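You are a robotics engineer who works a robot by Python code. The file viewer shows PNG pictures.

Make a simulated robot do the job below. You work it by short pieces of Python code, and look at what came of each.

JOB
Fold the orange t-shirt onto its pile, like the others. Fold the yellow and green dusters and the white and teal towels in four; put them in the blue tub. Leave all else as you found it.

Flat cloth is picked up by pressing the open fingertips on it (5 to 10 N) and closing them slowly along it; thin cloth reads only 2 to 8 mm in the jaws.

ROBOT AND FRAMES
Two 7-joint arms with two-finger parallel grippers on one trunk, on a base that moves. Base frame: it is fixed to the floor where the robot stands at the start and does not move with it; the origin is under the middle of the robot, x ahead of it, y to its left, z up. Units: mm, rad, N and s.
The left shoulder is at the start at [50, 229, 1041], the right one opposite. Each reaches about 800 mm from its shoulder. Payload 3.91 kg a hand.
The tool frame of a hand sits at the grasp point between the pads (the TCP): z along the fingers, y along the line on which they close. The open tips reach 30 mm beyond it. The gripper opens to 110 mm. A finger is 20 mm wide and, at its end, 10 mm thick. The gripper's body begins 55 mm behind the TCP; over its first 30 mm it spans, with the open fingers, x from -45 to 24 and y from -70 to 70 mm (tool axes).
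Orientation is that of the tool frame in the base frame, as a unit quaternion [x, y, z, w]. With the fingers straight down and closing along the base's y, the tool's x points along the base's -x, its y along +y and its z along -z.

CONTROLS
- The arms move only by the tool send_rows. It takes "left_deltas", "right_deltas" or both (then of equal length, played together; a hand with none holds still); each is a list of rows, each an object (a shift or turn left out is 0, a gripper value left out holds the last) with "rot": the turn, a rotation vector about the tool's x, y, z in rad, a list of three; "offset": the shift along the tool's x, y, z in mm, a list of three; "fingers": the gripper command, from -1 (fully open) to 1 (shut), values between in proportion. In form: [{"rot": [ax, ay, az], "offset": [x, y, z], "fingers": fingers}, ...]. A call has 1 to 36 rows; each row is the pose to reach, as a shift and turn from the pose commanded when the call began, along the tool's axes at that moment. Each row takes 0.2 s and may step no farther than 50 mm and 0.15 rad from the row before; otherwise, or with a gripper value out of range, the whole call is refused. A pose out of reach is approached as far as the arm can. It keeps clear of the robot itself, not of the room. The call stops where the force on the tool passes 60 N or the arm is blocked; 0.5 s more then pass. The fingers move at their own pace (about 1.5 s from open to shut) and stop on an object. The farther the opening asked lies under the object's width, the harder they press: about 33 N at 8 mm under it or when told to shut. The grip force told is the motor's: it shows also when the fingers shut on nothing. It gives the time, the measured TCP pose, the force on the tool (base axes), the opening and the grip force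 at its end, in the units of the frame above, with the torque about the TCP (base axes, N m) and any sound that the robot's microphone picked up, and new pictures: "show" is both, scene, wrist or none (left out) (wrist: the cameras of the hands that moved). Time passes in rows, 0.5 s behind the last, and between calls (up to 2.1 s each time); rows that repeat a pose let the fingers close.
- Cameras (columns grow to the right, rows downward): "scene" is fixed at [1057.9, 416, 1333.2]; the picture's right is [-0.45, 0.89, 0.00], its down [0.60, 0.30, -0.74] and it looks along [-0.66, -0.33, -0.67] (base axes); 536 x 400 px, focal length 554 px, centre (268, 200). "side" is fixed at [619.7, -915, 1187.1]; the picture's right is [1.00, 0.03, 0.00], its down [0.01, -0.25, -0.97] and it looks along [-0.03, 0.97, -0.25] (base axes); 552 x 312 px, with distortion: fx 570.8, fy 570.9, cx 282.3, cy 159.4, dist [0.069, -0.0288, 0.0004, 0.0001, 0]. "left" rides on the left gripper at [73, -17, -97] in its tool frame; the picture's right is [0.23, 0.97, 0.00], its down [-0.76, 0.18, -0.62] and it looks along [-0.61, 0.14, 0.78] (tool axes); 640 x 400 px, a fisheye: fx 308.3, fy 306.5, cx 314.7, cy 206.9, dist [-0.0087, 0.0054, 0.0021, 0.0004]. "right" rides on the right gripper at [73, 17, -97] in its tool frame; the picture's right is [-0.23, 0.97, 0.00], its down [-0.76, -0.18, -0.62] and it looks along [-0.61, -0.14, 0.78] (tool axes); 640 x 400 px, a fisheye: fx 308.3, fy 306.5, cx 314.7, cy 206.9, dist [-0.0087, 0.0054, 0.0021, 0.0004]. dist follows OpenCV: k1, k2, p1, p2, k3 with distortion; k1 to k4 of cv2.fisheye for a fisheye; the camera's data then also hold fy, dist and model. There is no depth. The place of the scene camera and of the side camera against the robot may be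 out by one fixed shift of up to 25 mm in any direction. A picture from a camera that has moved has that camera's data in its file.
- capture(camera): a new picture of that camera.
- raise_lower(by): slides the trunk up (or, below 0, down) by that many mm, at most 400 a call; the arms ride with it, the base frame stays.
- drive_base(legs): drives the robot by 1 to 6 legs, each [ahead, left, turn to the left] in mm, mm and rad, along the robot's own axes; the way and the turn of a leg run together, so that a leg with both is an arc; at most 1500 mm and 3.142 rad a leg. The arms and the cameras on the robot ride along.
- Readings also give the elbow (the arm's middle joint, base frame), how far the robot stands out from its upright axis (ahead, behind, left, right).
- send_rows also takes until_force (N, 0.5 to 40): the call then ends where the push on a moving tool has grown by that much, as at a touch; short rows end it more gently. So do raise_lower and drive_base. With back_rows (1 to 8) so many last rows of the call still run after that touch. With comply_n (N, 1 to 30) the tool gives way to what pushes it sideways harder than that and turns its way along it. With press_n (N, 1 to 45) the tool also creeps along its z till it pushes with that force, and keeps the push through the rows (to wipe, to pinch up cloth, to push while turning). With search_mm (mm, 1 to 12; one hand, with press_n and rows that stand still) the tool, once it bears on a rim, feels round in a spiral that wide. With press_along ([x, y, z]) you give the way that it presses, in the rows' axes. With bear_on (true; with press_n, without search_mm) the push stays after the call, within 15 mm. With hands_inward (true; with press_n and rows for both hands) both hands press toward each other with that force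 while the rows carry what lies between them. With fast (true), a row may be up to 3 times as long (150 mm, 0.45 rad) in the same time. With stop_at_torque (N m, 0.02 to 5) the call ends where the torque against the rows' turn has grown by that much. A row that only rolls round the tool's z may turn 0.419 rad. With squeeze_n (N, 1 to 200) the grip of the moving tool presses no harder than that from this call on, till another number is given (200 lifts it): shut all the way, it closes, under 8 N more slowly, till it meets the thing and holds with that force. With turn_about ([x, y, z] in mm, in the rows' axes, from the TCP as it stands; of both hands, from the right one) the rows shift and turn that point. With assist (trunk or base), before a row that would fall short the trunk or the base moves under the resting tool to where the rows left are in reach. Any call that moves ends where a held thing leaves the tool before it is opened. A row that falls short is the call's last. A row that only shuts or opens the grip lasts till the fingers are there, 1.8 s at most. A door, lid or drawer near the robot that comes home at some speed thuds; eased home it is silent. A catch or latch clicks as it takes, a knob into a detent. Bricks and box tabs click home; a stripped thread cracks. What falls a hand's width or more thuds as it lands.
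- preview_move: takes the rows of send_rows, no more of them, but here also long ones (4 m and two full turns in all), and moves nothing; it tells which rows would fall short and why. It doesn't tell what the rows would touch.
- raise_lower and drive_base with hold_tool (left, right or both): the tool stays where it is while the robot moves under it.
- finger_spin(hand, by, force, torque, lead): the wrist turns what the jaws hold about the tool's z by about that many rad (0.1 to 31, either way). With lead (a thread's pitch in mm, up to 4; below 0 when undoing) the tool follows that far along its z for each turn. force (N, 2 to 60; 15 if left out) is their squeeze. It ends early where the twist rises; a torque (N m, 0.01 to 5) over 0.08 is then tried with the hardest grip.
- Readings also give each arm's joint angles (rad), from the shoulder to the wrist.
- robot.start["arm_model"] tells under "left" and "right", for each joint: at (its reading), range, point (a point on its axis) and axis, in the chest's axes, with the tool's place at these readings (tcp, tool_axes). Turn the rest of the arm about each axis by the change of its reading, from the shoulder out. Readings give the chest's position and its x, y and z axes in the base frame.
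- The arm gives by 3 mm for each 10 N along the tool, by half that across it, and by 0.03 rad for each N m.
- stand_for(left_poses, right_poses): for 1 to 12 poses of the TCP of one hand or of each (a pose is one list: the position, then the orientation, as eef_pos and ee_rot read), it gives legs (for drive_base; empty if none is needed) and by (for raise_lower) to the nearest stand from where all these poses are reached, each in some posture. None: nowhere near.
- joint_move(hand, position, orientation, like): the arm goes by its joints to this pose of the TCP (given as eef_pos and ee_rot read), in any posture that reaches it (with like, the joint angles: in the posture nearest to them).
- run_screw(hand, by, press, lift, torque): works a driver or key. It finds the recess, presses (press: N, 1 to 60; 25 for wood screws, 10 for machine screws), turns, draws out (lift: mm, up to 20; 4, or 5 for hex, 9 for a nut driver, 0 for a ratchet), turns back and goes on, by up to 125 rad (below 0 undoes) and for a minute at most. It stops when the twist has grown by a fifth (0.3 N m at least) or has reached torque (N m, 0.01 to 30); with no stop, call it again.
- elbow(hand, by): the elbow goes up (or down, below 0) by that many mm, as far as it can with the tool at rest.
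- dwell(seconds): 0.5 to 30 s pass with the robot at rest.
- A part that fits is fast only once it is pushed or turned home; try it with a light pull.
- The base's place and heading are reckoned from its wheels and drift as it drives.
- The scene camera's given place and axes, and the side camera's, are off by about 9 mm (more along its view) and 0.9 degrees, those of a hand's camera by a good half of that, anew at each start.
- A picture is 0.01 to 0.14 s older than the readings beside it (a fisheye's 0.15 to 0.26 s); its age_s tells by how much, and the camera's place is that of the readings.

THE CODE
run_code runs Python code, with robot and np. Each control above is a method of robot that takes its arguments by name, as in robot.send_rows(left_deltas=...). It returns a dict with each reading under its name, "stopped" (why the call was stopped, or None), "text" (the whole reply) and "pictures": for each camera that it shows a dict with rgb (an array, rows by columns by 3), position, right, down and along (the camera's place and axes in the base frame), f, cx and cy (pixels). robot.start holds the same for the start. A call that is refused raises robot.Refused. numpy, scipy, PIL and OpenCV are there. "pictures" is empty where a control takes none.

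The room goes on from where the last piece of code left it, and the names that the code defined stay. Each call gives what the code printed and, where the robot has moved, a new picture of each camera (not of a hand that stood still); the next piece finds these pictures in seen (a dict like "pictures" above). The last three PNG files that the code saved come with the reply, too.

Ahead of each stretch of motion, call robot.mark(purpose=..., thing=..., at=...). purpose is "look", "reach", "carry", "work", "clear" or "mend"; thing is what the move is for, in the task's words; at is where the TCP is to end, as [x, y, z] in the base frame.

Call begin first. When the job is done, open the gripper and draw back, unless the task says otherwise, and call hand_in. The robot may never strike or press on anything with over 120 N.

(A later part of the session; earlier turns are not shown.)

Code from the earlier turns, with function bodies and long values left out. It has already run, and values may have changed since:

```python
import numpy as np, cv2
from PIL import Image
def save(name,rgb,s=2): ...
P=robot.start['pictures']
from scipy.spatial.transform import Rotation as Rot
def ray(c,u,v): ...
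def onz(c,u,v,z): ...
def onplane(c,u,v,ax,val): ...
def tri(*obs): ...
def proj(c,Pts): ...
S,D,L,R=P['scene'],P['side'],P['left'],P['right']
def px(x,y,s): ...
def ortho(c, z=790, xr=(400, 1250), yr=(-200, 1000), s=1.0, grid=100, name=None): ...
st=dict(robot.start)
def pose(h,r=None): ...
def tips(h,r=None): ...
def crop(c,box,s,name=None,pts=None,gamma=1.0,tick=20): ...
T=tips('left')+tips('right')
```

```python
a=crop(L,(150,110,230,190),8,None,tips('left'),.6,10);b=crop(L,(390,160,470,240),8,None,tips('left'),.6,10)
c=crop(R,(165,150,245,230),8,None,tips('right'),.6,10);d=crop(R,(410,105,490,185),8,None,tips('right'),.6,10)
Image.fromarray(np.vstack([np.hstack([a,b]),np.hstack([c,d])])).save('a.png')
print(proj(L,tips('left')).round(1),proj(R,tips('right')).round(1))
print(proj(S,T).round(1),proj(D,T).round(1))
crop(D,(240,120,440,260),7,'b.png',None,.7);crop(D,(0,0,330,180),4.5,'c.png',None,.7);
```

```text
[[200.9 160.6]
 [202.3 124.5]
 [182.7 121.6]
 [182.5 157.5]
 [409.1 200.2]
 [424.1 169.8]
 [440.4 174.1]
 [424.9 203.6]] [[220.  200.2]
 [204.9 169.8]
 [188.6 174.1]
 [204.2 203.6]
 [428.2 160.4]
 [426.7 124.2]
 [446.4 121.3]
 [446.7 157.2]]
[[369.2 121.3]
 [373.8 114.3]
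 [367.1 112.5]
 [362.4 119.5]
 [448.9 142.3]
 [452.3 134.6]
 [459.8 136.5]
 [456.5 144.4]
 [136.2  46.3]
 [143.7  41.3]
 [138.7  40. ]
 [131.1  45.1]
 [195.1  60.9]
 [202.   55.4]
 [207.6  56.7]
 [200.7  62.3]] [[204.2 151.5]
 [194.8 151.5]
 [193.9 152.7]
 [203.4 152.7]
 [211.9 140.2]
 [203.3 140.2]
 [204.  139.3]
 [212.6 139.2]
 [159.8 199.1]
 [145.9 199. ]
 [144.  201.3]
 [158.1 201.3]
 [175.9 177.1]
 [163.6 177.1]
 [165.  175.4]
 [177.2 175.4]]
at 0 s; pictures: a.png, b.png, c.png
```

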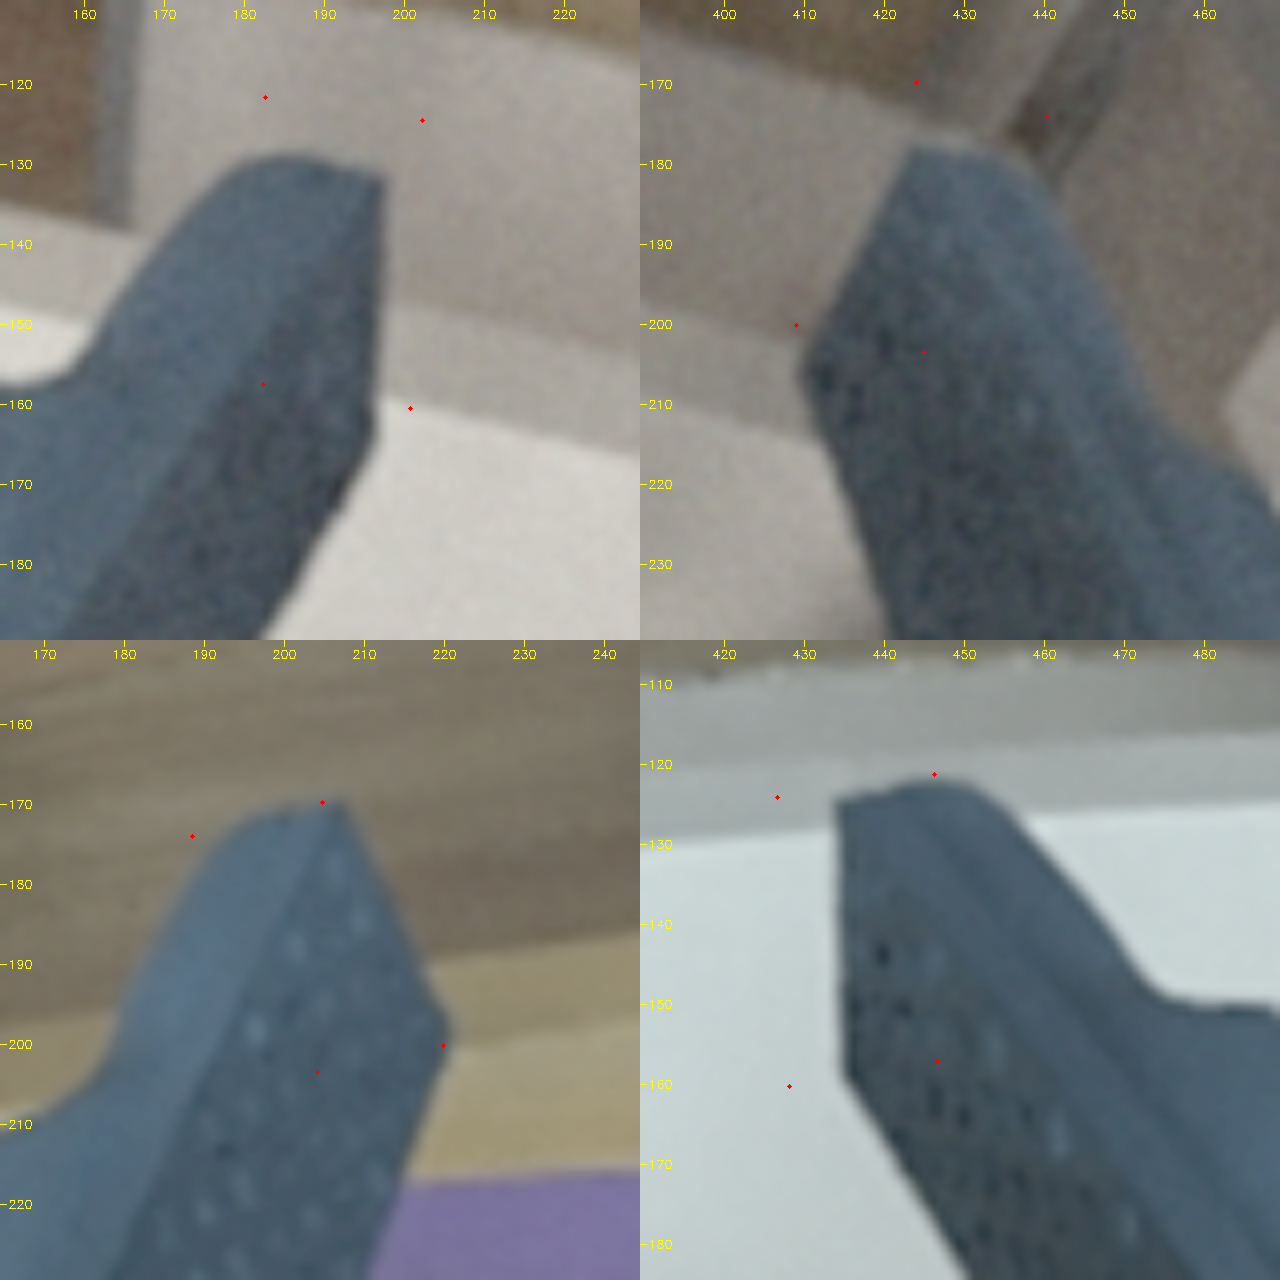

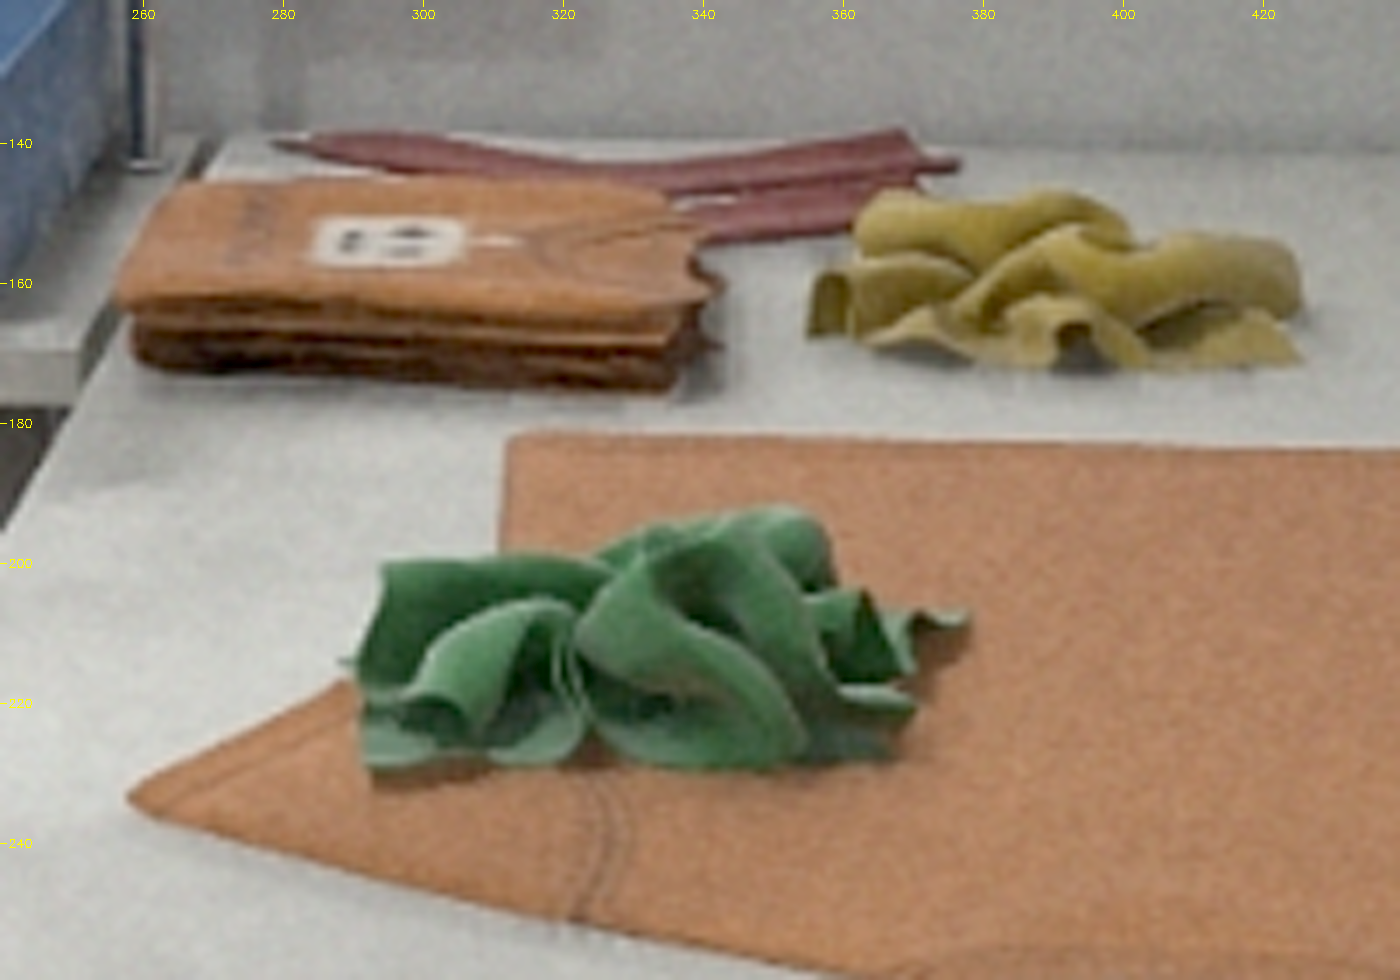

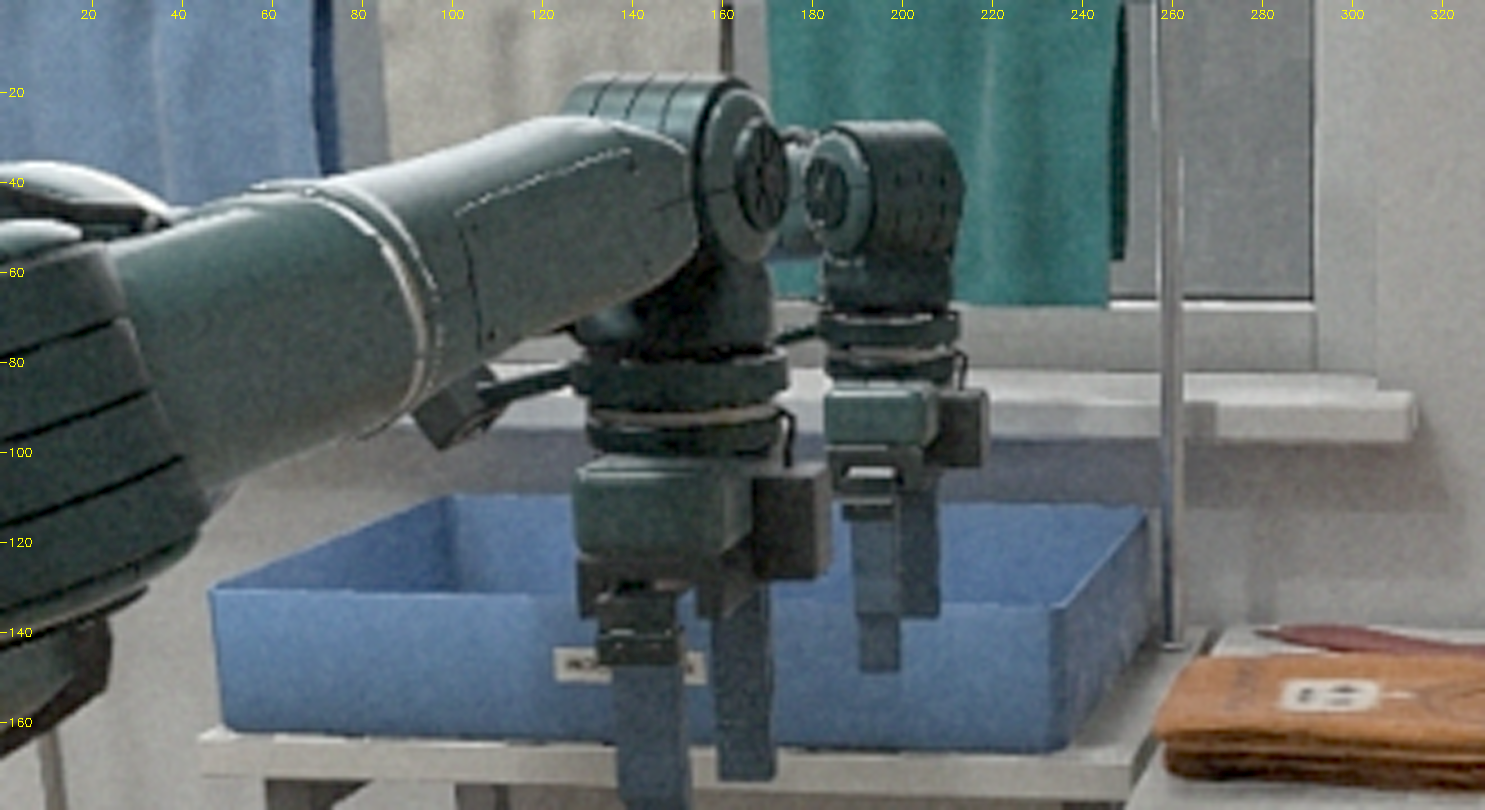

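```python
from scipy.optimize import least_squares
CORR={k:np.zeros(6) for k in('scene','side','left','right')}
def fix(c,name,corr=None):
    k=CORR[name] if corr is None else corr
    M=np.stack([c['right'],c['down'],c['along']],1).astype(float)
    U,_,Vt=np.linalg.svd(M);M=U@Vt
    M2=M@Rot.from_rotvec(k[3:]).as_matrix();d=dict(c)
    d['position']=np.array(c['position'])+M@k[:3];d['right'],d['down'],d['along']=M2.T;return d
KN=[]  # (name,cam,xyz,uv,sigma)
FE={}  # feature -> (zkind,[(name,cam,uv)])
def tp(h,loc,r=None):
    p,q=pose(h,r);return p+q.apply(loc)
for nm,c,uvs in(('left',L,[(196.7,165),(197.6,131.3),(409.3,206),(423,178)]),('right',R,[(221,198.5),(207.8,169.2),(435.2,159),(433.6,124.5)])):
    for loc,uv in zip([(-9.5,-56,29.5),(9.5,-56,29.5),(-9.5,56,29.5),(9.5,56,29.5)],uvs): KN.append((nm,c,tp(nm,loc),uv,1.5))
for h,loc,uv in(('left',(0,-64,30),(194.8,148.8)),('left',(0,55,30),(203.8,136.8)),('right',(0,-64,30),(146.4,195.8)),('right',(0,55,30),(165.4,173))): KN.append(('side',D,tp(h,loc),uv,1.8))
for h,loc,uv in(('left',(-10,60,30),(460.7,144.3)),('left',(-10,-60,30),(374.5,121.5)),('right',(-10,-60,30),(142.7,42.6)),('right',(-10,60,30),(207.4,60))): KN.append(('scene',S,tp(h,loc),uv,2.2))
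FE['tc']=(0,[('scene',S,px(402,349,2.5)),('side',D,px(592,820,3)),('right',R,px(788,352,2.5))])
FE['sl']=(3,[('scene',S,(213.5,196)),('side',D,(257.7,233.3)),('left',L,px(195,468,2.5))])
FE['hem']=(3,[('scene',S,px(1019,847,2.5)),('side',D,(312,181.8)),('right',R,px(1548,518,2.5))])
FE['neck']=(3,[('scene',S,px(145,646,2.5)),('side',D,px(1128,793,3))])
FE['pur']=(None,[('scene',S,px(309,399,2.5)),('side',D,px(727,838,3)),('right',R,px(786,510,2.5))])
FE['pur2']=(None,[('scene',S,px(54,283,2.5)),('right',R,px(328,558,2.5))])
FE['tub']=(None,[('side',D,(234,134.5)),('left',L,px(1337,640,2.5))])
FE['g1']=(None,[('scene',S,(192,219.3)),('side',D,(292.3,229.8)),('right',R,px(1168,570,2.5))])
FE['g2']=(None,[('scene',S,(263.3,245.5)),('side',D,(287.5,214)),('left',L,px(408,594,2.5))])
FE['g3']=(None,[('scene',S,(207.8,357.3)),('side',D,(378,208))])
FE['g4']=(None,[('scene',S,(147.5,302)),('side',D,(370.5,221))])
ZT=[790,10]
def bundle():
    names=list(CORR);fk=list(FE)
    x0=np.concatenate([CORR[n] for n in names]+[[ZT[0]]]+[tri(*[(fix(c,n),*uv) for n,c,uv in FE[k][1]])[0] for k in fk])
    def res(x):
        C={n:x[6*i:6*i+6] for i,n in enumerate(names)};z=x[24];r=[]
        for n in names:
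            r+=list(C[n][:3]/(10 if n in('scene','side') else 3))+list(C[n][3:]/(.011 if n in('scene','side') else .007))
        r.append((z-ZT[0])/ZT[1])
        for n,c,X,uv,s in KN: r+=list((proj(fix(c,n,C[n]),X)-uv)/s)
        for i,k in enumerate(fk):
            X=x[25+3*i:28+3*i]
            if FE[k][0] is not None: r.append((X[2]-z-FE[k][0])/1.0)
            for n,c,uv in FE[k][1]: r+=list((proj(fix(c,n,C[n]),X)-uv)/(1.0 if n in('scene','side') else 2.0))
        return np.array(r)
    o=least_squares(res,x0,loss='soft_l1',x_scale='jac');x=o.x
    for i,n in enumerate(names): CORR[n]=x[6*i:6*i+6];print(n,x[6*i:6*i+3].round(1),np.degrees(x[6*i+3:6*i+6]).round(2))
    print('z',x[24].round(1),'rms',np.sqrt((o.fun**2).mean()).round(2),'max',abs(o.fun).max().round(1))
    F={k:x[25+3*i:28+3*i].round(1) for i,k in enumerate(fk)};return F,x[24]
F,zt=bundle();print(F)
S1,D1=fix(S,'scene'),fix(D,'side')
for u,v in((338,12),):
    o,d=ray(S1,u,v);t=-(o[:2]@d[:2])/(d[:2]@d[:2]);print('axis',o+t*d)
for z in(650,700,750): print(z,onz(S1,325,45,z).round(),onz(S1,278,26,z).round(),onz(S1,376,50,z).round())
print('knee R',onplane(S1,262,82,1,-100).round(),'knee L',onplane(S1,362,108,1,100).round(),onplane(S1,250,125,1,-100).round(),onplane(S1,240,152,1,-100).round())
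```

```text
scene [-7.3 -1.6 -2.9] [-0.23 -0.32 -0.49]
side [-0.2  3.9  0.4] [-0.1   0.42 -0.22]
left [ 0.7 -2.2  0.1] [ 0.28  0.19 -0.13]
right [-1.8  0.5  0.4] [-0.08 -0.14 -0.22]
z 784.7 rms 0.3 max 0.8
{'tc': array([468.2, -96.3, 784.4]), 'sl': array([553.5,  60.3, 787.9]), 'hem': array([662.2, 388. , 787.8]), 'neck': array([752.3, -58.9, 787.4]), 'pur': array([ 541.6, -116. ,  785.2]), 'pur2': array([ 517.9, -361.3,  785.5]), 'tub': array([462.4, 532.5, 872. ]), 'g1': array([616.2,  63.8, 795.1]), 'g2': array([607. , 171.5, 786.2]), 'g3': array([791.1, 197.6, 792.4]), 'g4': array([764. ,  97.5, 801.1])}
axis [-10.05965452  28.25564314 845.90883737]
650 [-227.  -77.  650.] [-273. -239.  650.] [-263.   53.  650.]
700 [-134.  -42.  700.] [-176. -192.  700.] [-167.   79.  700.]
750 [-40.  -6. 750.] [ -78. -145.  750.] [-70. 105. 750.]
knee R [  91. -100.  697.] knee L [-38. 100. 614.] [ 151. -100.  618.] [ 200. -100.  574.]
at 0 s; pictures: none, as the robot has not moved
```

```python
L1,R1=fix(L,'left'),fix(R,'right')
for n,p in(('main leg',(815,120)),('right leg',(765,168)),('tub leg',(1243,55)),('leg2',(1382,70)),('leg3',(1388,127)),('rleg2',(378,265))): print(n,onz(R1,*px(*p,2.5),0).round())
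for n,p in(('main leg',(492,100)),('tub leg',(960,155)),('leg2',(1128,232))): print(n,onz(L1,*px(*p,2.5),0).round())
print('pelvis',[onz(S1,325,45,z).round() for z in(800,830,860)])
print('tub top',[onz(D1,u,v,872).round() for u,v in((46.5,130.5),(234,134.5),(254,112),(99,109.5))])
print('tub table',[onz(D1,u,v,785).round() for u,v in((44,163.5),(251,169),(269,139))])
print('post',onz(D1,260,143,785).round())
for y in(800,850): print('towel',[onplane(D1,u,v,1,y).round() for u,v in((246,67.5),(171,2),(248,2),(158,2),(85,2),(69,2))])
print('table',[onz(D1,u,v,785).round() for u,v in((270,139),(497,143),(551,192))])
print('shirt',[onz(D1,*px(u,v,3),787).round() for u,v in((937,546),(1357,553),(1452,680),(1510,668),(1648,730),(1470,772),(1128,793),(965,755))])
print('pile',tri((S1,*px(1228,657,2.5)),(D1,256.5,162)),tri((S1,*px(1125,945,2.5)),(D1,335,164)))
ortho(S1,z=787,name='a.png',yr=(-150,600),xr=(450,950),s=2,grid=50);ortho(D1,z=787,name='b.png',yr=(-200,950),xr=(400,1250),s=1.3);
```

```text
main leg [510. -68.   0.]
right leg [ 562. -148.    0.]
tub leg [483. 567.   0.]
leg2 [502. 841.   0.]
leg3 [598. 859.   0.]
rleg2 [ 526. -761.    0.]
main leg [527. -68.   0.]
tub leg [477. 560.   0.]
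leg2 [504. 835.   0.]
pelvis [array([ 54.,  29., 800.]), array([111.,  51., 830.]), array([167.,  72., 860.])]
tub top [array([-30., 549., 872.]), array([462., 526., 872.]), array([490., 866., 872.]), array([ -4., 880., 872.])]
tub table [array([-42., 540., 785.]), array([507., 508., 785.]), array([537., 867., 785.])]
post [512. 809. 785.]
towel [array([ 472.,  800., 1017.]), array([ 257.,  800., 1202.]), array([ 480.,  800., 1204.]), array([ 219.,  800., 1202.]), array([   9.,  800., 1199.]), array([ -37.,  800., 1198.])]
towel [array([ 467.,  850., 1012.]), array([ 246.,  850., 1203.]), array([ 476.,  850., 1205.]), array([ 208.,  850., 1202.]), array([  -9.,  850., 1199.]), array([ -56.,  850., 1199.])]
table [array([540., 867., 785.]), array([1247.,  842.,  785.]), array([1200.,  346.,  785.])]
shirt [array([662., 395., 787.]), array([992., 391., 787.]), array([979., 118., 787.]), array([1023.,  141.,  787.]), array([1068.,   43.,  787.]), array([945., -23., 787.]), array([752., -59., 787.]), array([667., -13., 787.])]
pile (array([526.7, 449.9, 818. ]), [2.0, 2.0]) (array([716.2, 440.6, 821.2]), [3.3, 3.3])
at 0 s; pictures: a.png, b.png
```

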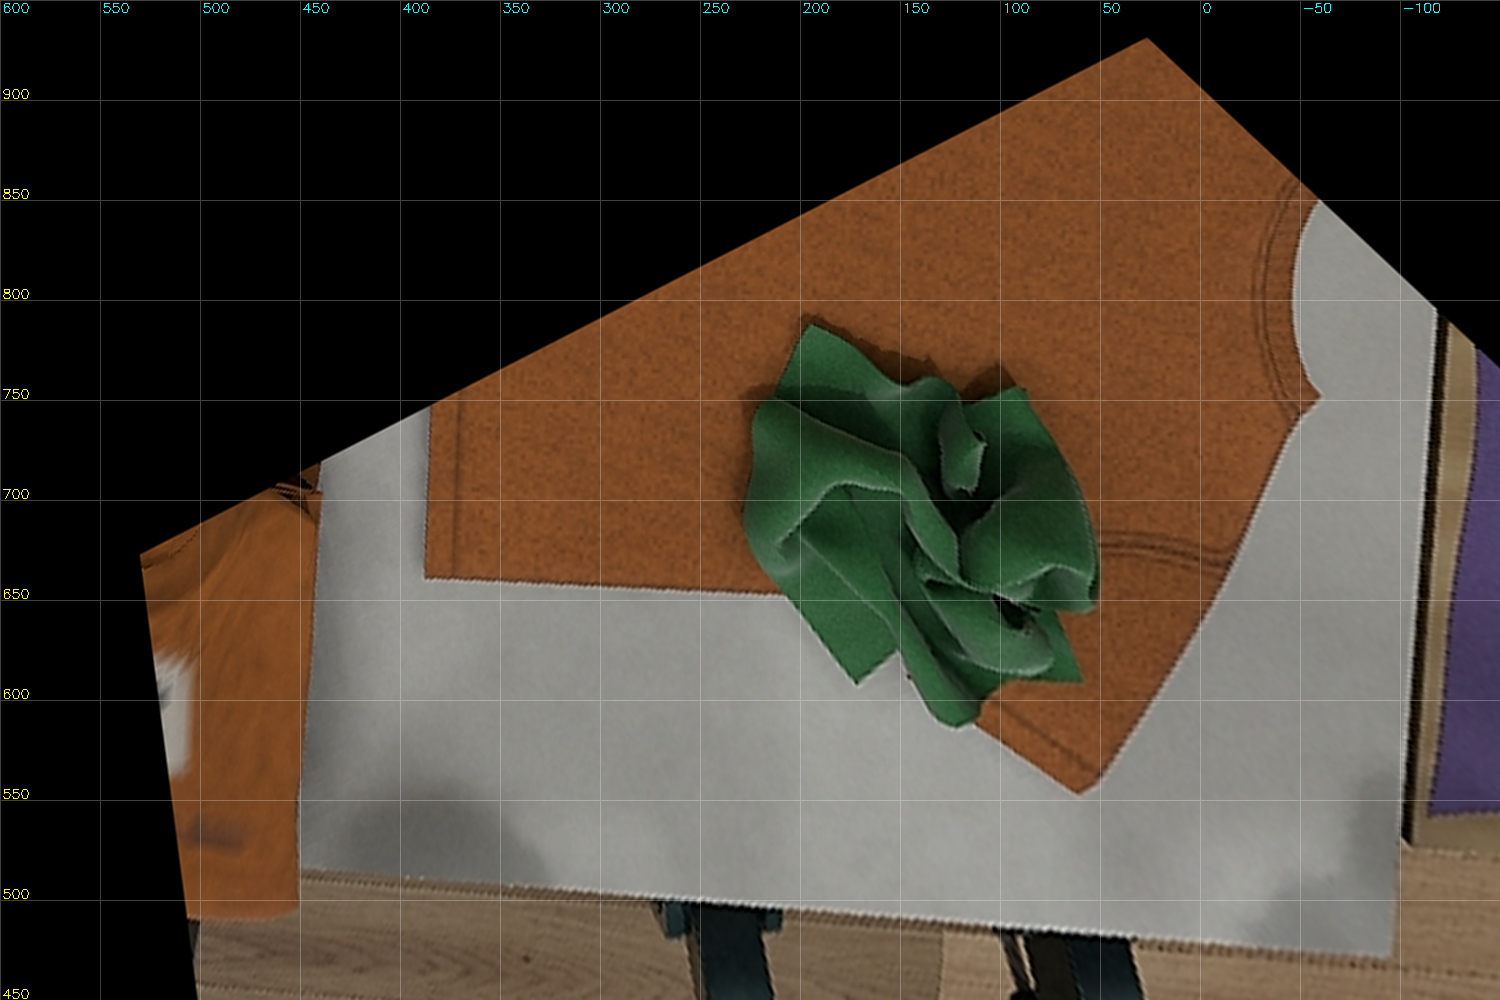

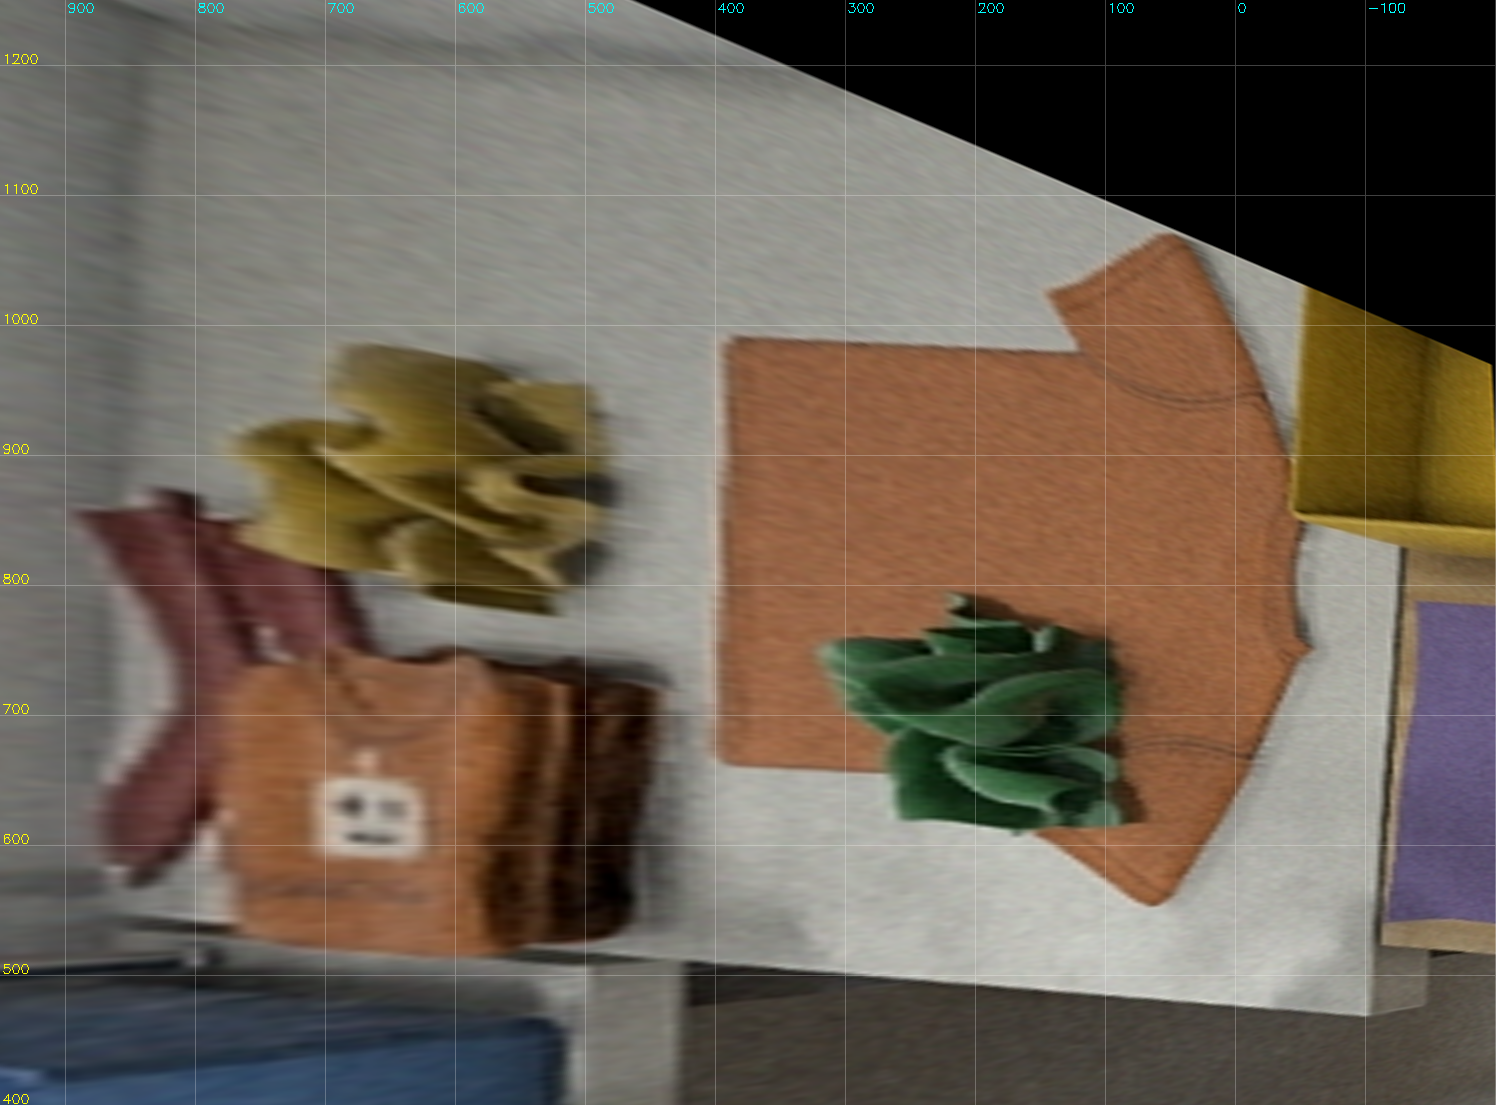

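```python
def sym(pr,pl):
    o=least_squares(lambda x:np.r_[proj(S1,[x[0],-x[1],x[2]])-pr,proj(S1,[x[0],x[1],x[2]])-pl],[100,100,600]);return o.x.round(),o.fun.round(1)
print(sym((242,150),(347,184)),sym((262,80),(362,107)),sym((278,26),(376,49)))
def ori(yaw=0,pitch=0,roll=0):
    # fingers down, closing along y; pitch>0 leans the fingers ahead; roll>0 leans them to the left; yaw about base z
    return Rot.from_euler('z',yaw,degrees=True)*Rot.from_euler('x',roll,degrees=True)*Rot.from_euler('y',-pitch,degrees=True)*Rot.from_quat([0,1,0,0])
def PQ(p,q): return list(map(float,p))+list(map(float,q.as_quat()))
print(ori(0,30).apply([0,0,1]),ori(0,0,30).apply([0,0,1]))
for pit in(0,20,30,40):
    z=785+30*np.cos(np.radians(pit));dx=-30*np.sin(np.radians(pit))
    print(pit,robot.stand_for(left_poses=[PQ([970+dx,365,z],ori(0,pit)),PQ([675,365,815],ori())],right_poses=[PQ([1035+dx,65,z],ori(0,pit)),PQ([580,70,815],ori())])['text'])
```

```text
(array([129., 137., 519.]), array([-0.1,  0.3,  0.1, -0.3])) (array([ 47., 124., 673.]), array([-0.1,  0.2,  0.1, -0.2])) (array([-22., 118., 778.]), array([-0.1,  0.4,  0.1, -0.4]))
[ 0.5        0.        -0.8660254] [ 0.         0.5       -0.8660254]
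0 legs: None
by: None
20 legs: None
by: None
30 legs: [[300.0, 225.0, 0.0]]
by: -100.0
40 legs: [[300.0, 225.0, 0.0]]
by: -100.0
at 0 s; pictures: scene, side
```

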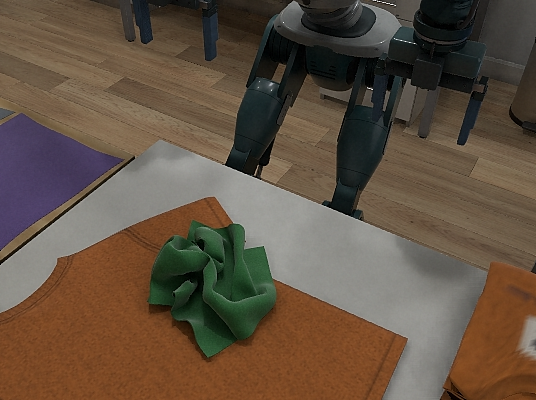

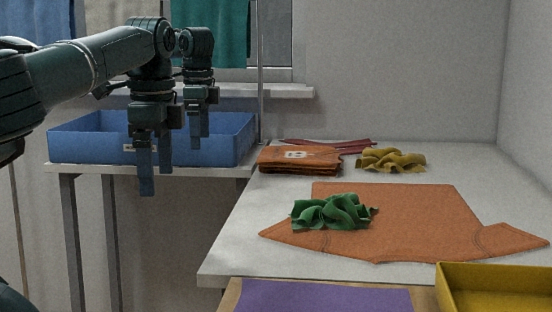

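```python
from scipy.spatial.transform import Slerp
from scipy.interpolate import PchipInterpolator
CMD={h:pose(h) for h in('left','right')};GRIP={'left':-1.,'right':-1.}
def gcmd(gap): return float(np.clip(1-2*gap/110.,-1,1))
def upd(r):
    global st
    st.update({k:v for k,v in r.items() if k!='pictures'})
def show(r=None):
    r=r or st
    print('t',r['t'],'stopped:',r.get('stopped'))
    for h in('left','right'):
        print(h,np.round(r[h+'_eef_pos'],1),'F',r[h+'_contact_force'],'gap',r[h+'_finger_gap'],'gf',r[h+'_grip_force'],'elb',np.round(r[h+'_elbow']),'q',np.round(r[h+'_joint angles'],2))
def sync(hs=('left','right')):
    for h in hs: CMD[h]=pose(h)
def mk(h,seq):
    p0,q0=CMD[h];rows=[]
    for p,q,g in seq:
        d={'offset':[float(x) for x in q0.inv().apply(np.array(p)-p0)],'rot':[float(x) for x in (q0.inv()*q).as_rotvec()]}
        if g is not None: d['fingers']=float(g)
        rows.append(d)
    return rows
def paths(W,v=35,w=.12,n=None,ease=True):
    # W: hand -> list of (pos,rot,grip); all hands pass their i-th point together, on a smooth curve
    K={h:[(CMD[h][0],CMD[h][1],GRIP[h])]+list(W[h]) for h in W}
    for h in K:
        for i in range(1,len(K[h])):
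            p,q,g=K[h][i];K[h][i]=(np.array(p,float),K[h][i-1][1] if q is None else q,K[h][i-1][2] if g is None else g)
    m=len(next(iter(K.values())))
    dt=[max(max(np.linalg.norm(K[h][i+1][0]-K[h][i][0])/v,(K[h][i][1].inv()*K[h][i+1][1]).magnitude()/w,.05) for h in K) for i in range(m-1)]
    t=np.r_[0,np.cumsum(dt)];N=n or max(1,int(np.ceil(t[-1]+(1 if ease else 0))))
    while True:
        s=np.arange(1,N+1)/N
        if ease and N>3:
            wts=np.ones(N);wts[0]=wts[-1]=.5;s=np.cumsum(wts)/wts.sum()
        ts=np.clip(s*t[-1],0,t[-1]);out={};ok=True
        for h in K:
            pp=np.array([k[0] for k in K[h]]);ps=PchipInterpolator(t,pp)(ts) if m>2 else pp[0]+np.outer(ts/t[-1],pp[1]-pp[0])
            qs=Slerp(t,Rot.concatenate([k[1] for k in K[h]]))(ts);gs=np.interp(ts,t,[k[2] for k in K[h]])
            out[h]=[(ps[i],qs[i],gs[i]) for i in range(N)]
            if np.linalg.norm(np.diff(np.vstack([pp[0],ps]),axis=0),axis=1).max()>49: ok=False
        if ok: return out
        N+=1
def send(seqs,**kw):
    a={h+'_deltas':mk(h,s) for h,s in seqs.items()}
    r=robot.send_rows(**a,**kw);upd(r)
    for h,s in seqs.items():
        p,q,g=s[-1]
        gs=[x[2] for x in s if x[2] is not None]
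        if gs: GRIP[h]=gs[-1]
        pm,qm=pose(h)
        if r['stopped'] or 'press_n' in kw or 'until_force' in kw or np.linalg.norm(pm-p)>5:
            Fz=np.array(r[h+'_contact_force']);zt_=qm.apply([0,0,1]);fa=Fz@zt_
            CMD[h]=(pm-(.3*fa*zt_ if abs(fa)>2 else 0),q if (q.inv()*qm).magnitude()<.025 else qm)
            if not(r['stopped'] or 'press_n' in kw or 'until_force' in kw): print('!! short',h,(pm-p).round(1))
        else: CMD[h]=(np.array(p,float),q)
    return r
def move(W,v=35,w=.12,n=None,ease=True,**kw):
    s=paths(W,v,w,n,ease);N=len(next(iter(s.values())))
    for i in range(0,N,36):
        r=send({h:x[i:i+36] for h,x in s.items()},**kw)
        if r['stopped']: print('STOP',r['stopped']);break
    return r
def prev(W,v=45,w=.14):
    s=paths(W,v,w);N=len(next(iter(s.values())));idx=np.unique(np.linspace(0,N-1,min(N,36)).round().astype(int))
    r=robot.preview_move(**{h+'_deltas':mk(h,[x[i] for i in idx]) for h,x in s.items()});print(N,'rows:',r['text'])
print(robot.stand_for(left_poses=[PQ([955,365,811],ori(0,30)),PQ([675,365,815],ori()),PQ([540,400,940],ori()),PQ([775,195,820],ori(-111))],right_poses=[PQ([1020,65,811],ori(0,30)),PQ([580,70,815],ori()),PQ([540,195,940],ori()),PQ([635,178,815],ori(-53))])['text'])
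print(robot.stand_for(left_poses=[PQ([625,400,815],ori()),PQ([540,400,940],ori()),PQ([640,400,1080],ori()),PQ([775,195,820],ori(-111))],right_poses=[PQ([625,195,815],ori()),PQ([640,195,1080],ori()),PQ([540,195,940],ori()),PQ([635,178,815],ori(-53))])['text'])
```

```text
legs: [[300.0, 225.0, 0.0]]
by: -100.0
legs: [[300.0, 225.0, 0.0]]
by: -100.0
at 0 s; pictures: scene, side
```

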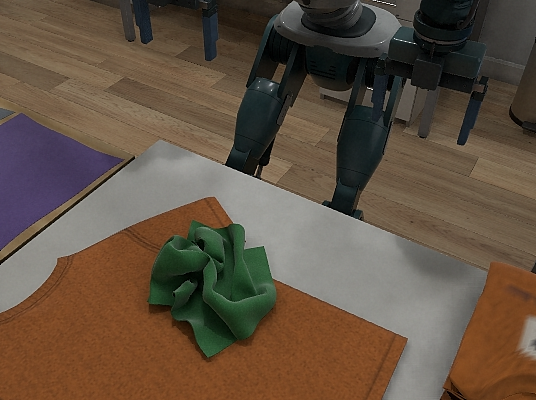

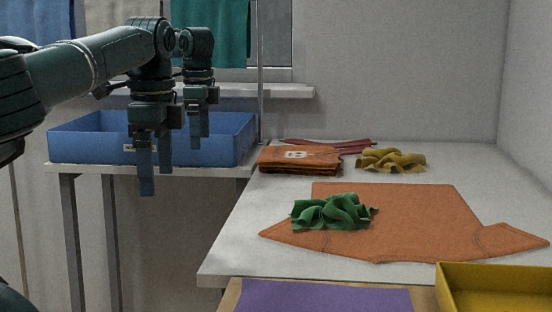

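```python
robot.mark(purpose='reach',thing='green duster',at=[699,479,930])
r=robot.drive_base(legs=[[290,170,0]]);upd(r);sync();print(r['text'])
def cap(*names):
    out={}
    for n in names:
        x=robot.capture(camera=n);out[n]=x['pictures'][n]
    return out
```

```text
t: 2.4
left_eef_pos: [698.1, 477.8, 930.1]
left_ee_rot: [-0.001, 1.0, 0.0, 0.004]
left_contact_force: [0.0, 0.3, 0.4]
left_wrist_torque: [-0.03, 0.0, 0.0]
left_finger_gap: 110.1
left_grip_force: 0.1
left_joint angles: [1.813, 1.169, -1.604, 1.953, 1.724, -1.705, 0.791]
left_elbow: [473.0, 674.9, 1074.0]
right_eef_pos: [699.6, 87.0, 955.3]
right_ee_rot: [-0.002, 1.0, 0.003, 0.004]
right_contact_force: [0.1, 0.0, -0.1]
right_wrist_torque: [0.0, 0.02, 0.0]
right_finger_gap: 110.1
right_grip_force: 0.1
right_joint angles: [1.77, 0.525, -1.471, 1.843, -1.356, 1.707, -1.799]
right_elbow: [613.0, -199.0, 1097.8]
trunk travel left (down, up): [-261.0, 242.0]
robot x, y, heading: [288.2, 165.9, 0.001]
stands out: [460.0, 300.0, 570.0, 430.0]
chest position: [289.4, 167.4, 1041.4]
chest axes: [[1.0, 0.0029, -0.0002], [-0.0029, 1.0, 0.0001], [0.0002, -0.0001, 1.0]]
at 2 s; pictures: scene, right, left, side
```

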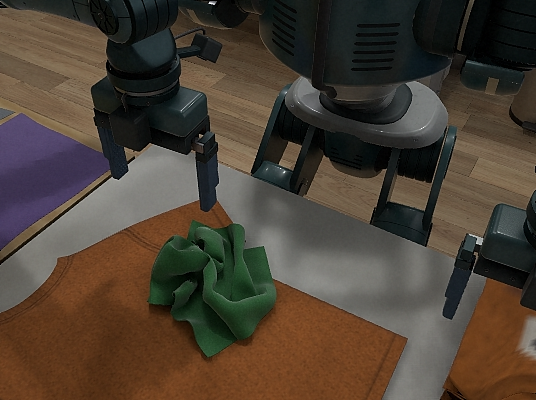

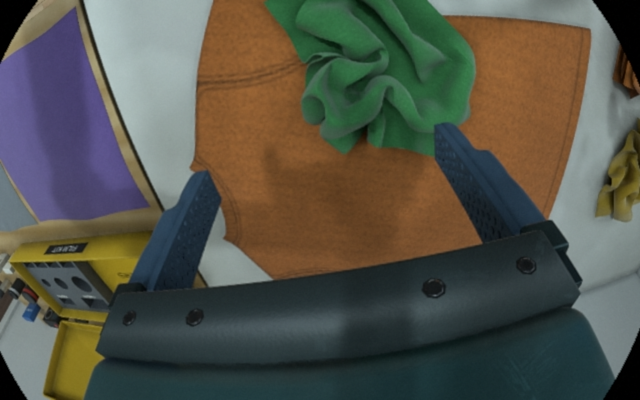

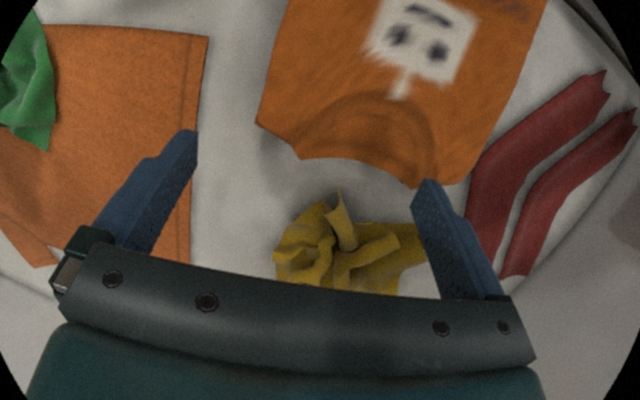

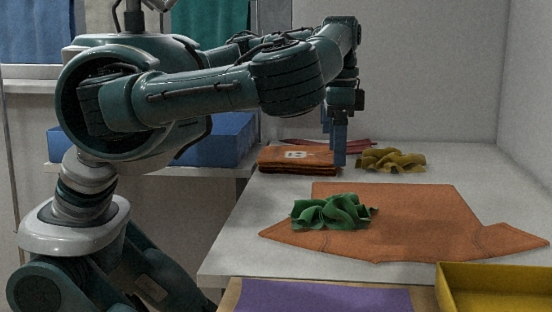

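```python
P2=dict(seen);st2=dict(st)
T=tips('left')+tips('right')
crop(fix(P2['scene'],'scene'),(90,140,490,340),4,'a.png',T,.7)
crop(P2['right'],(170,0,640,290),3.3,'b.png',None,.8);crop(P2['left'],(0,0,560,300),2.8,'c.png',None,.7);
print(proj(fix(P2['side'],'side'),T).round(1))
```

```text
[[332.  133.1]
 [323.6 133.1]
 [323.8 134. ]
 [332.3 134. ]
 [329.4 124.3]
 [321.6 124.2]
 [321.4 123.5]
 [329.1 123.5]
 [347.2 166.3]
 [335.5 166.2]
 [335.9 167.8]
 [347.7 167.9]
 [342.  150.6]
 [331.4 150.6]
 [331.1 149.4]
 [341.5 149.4]]
at 2 s; pictures: a.png, b.png, c.png
```

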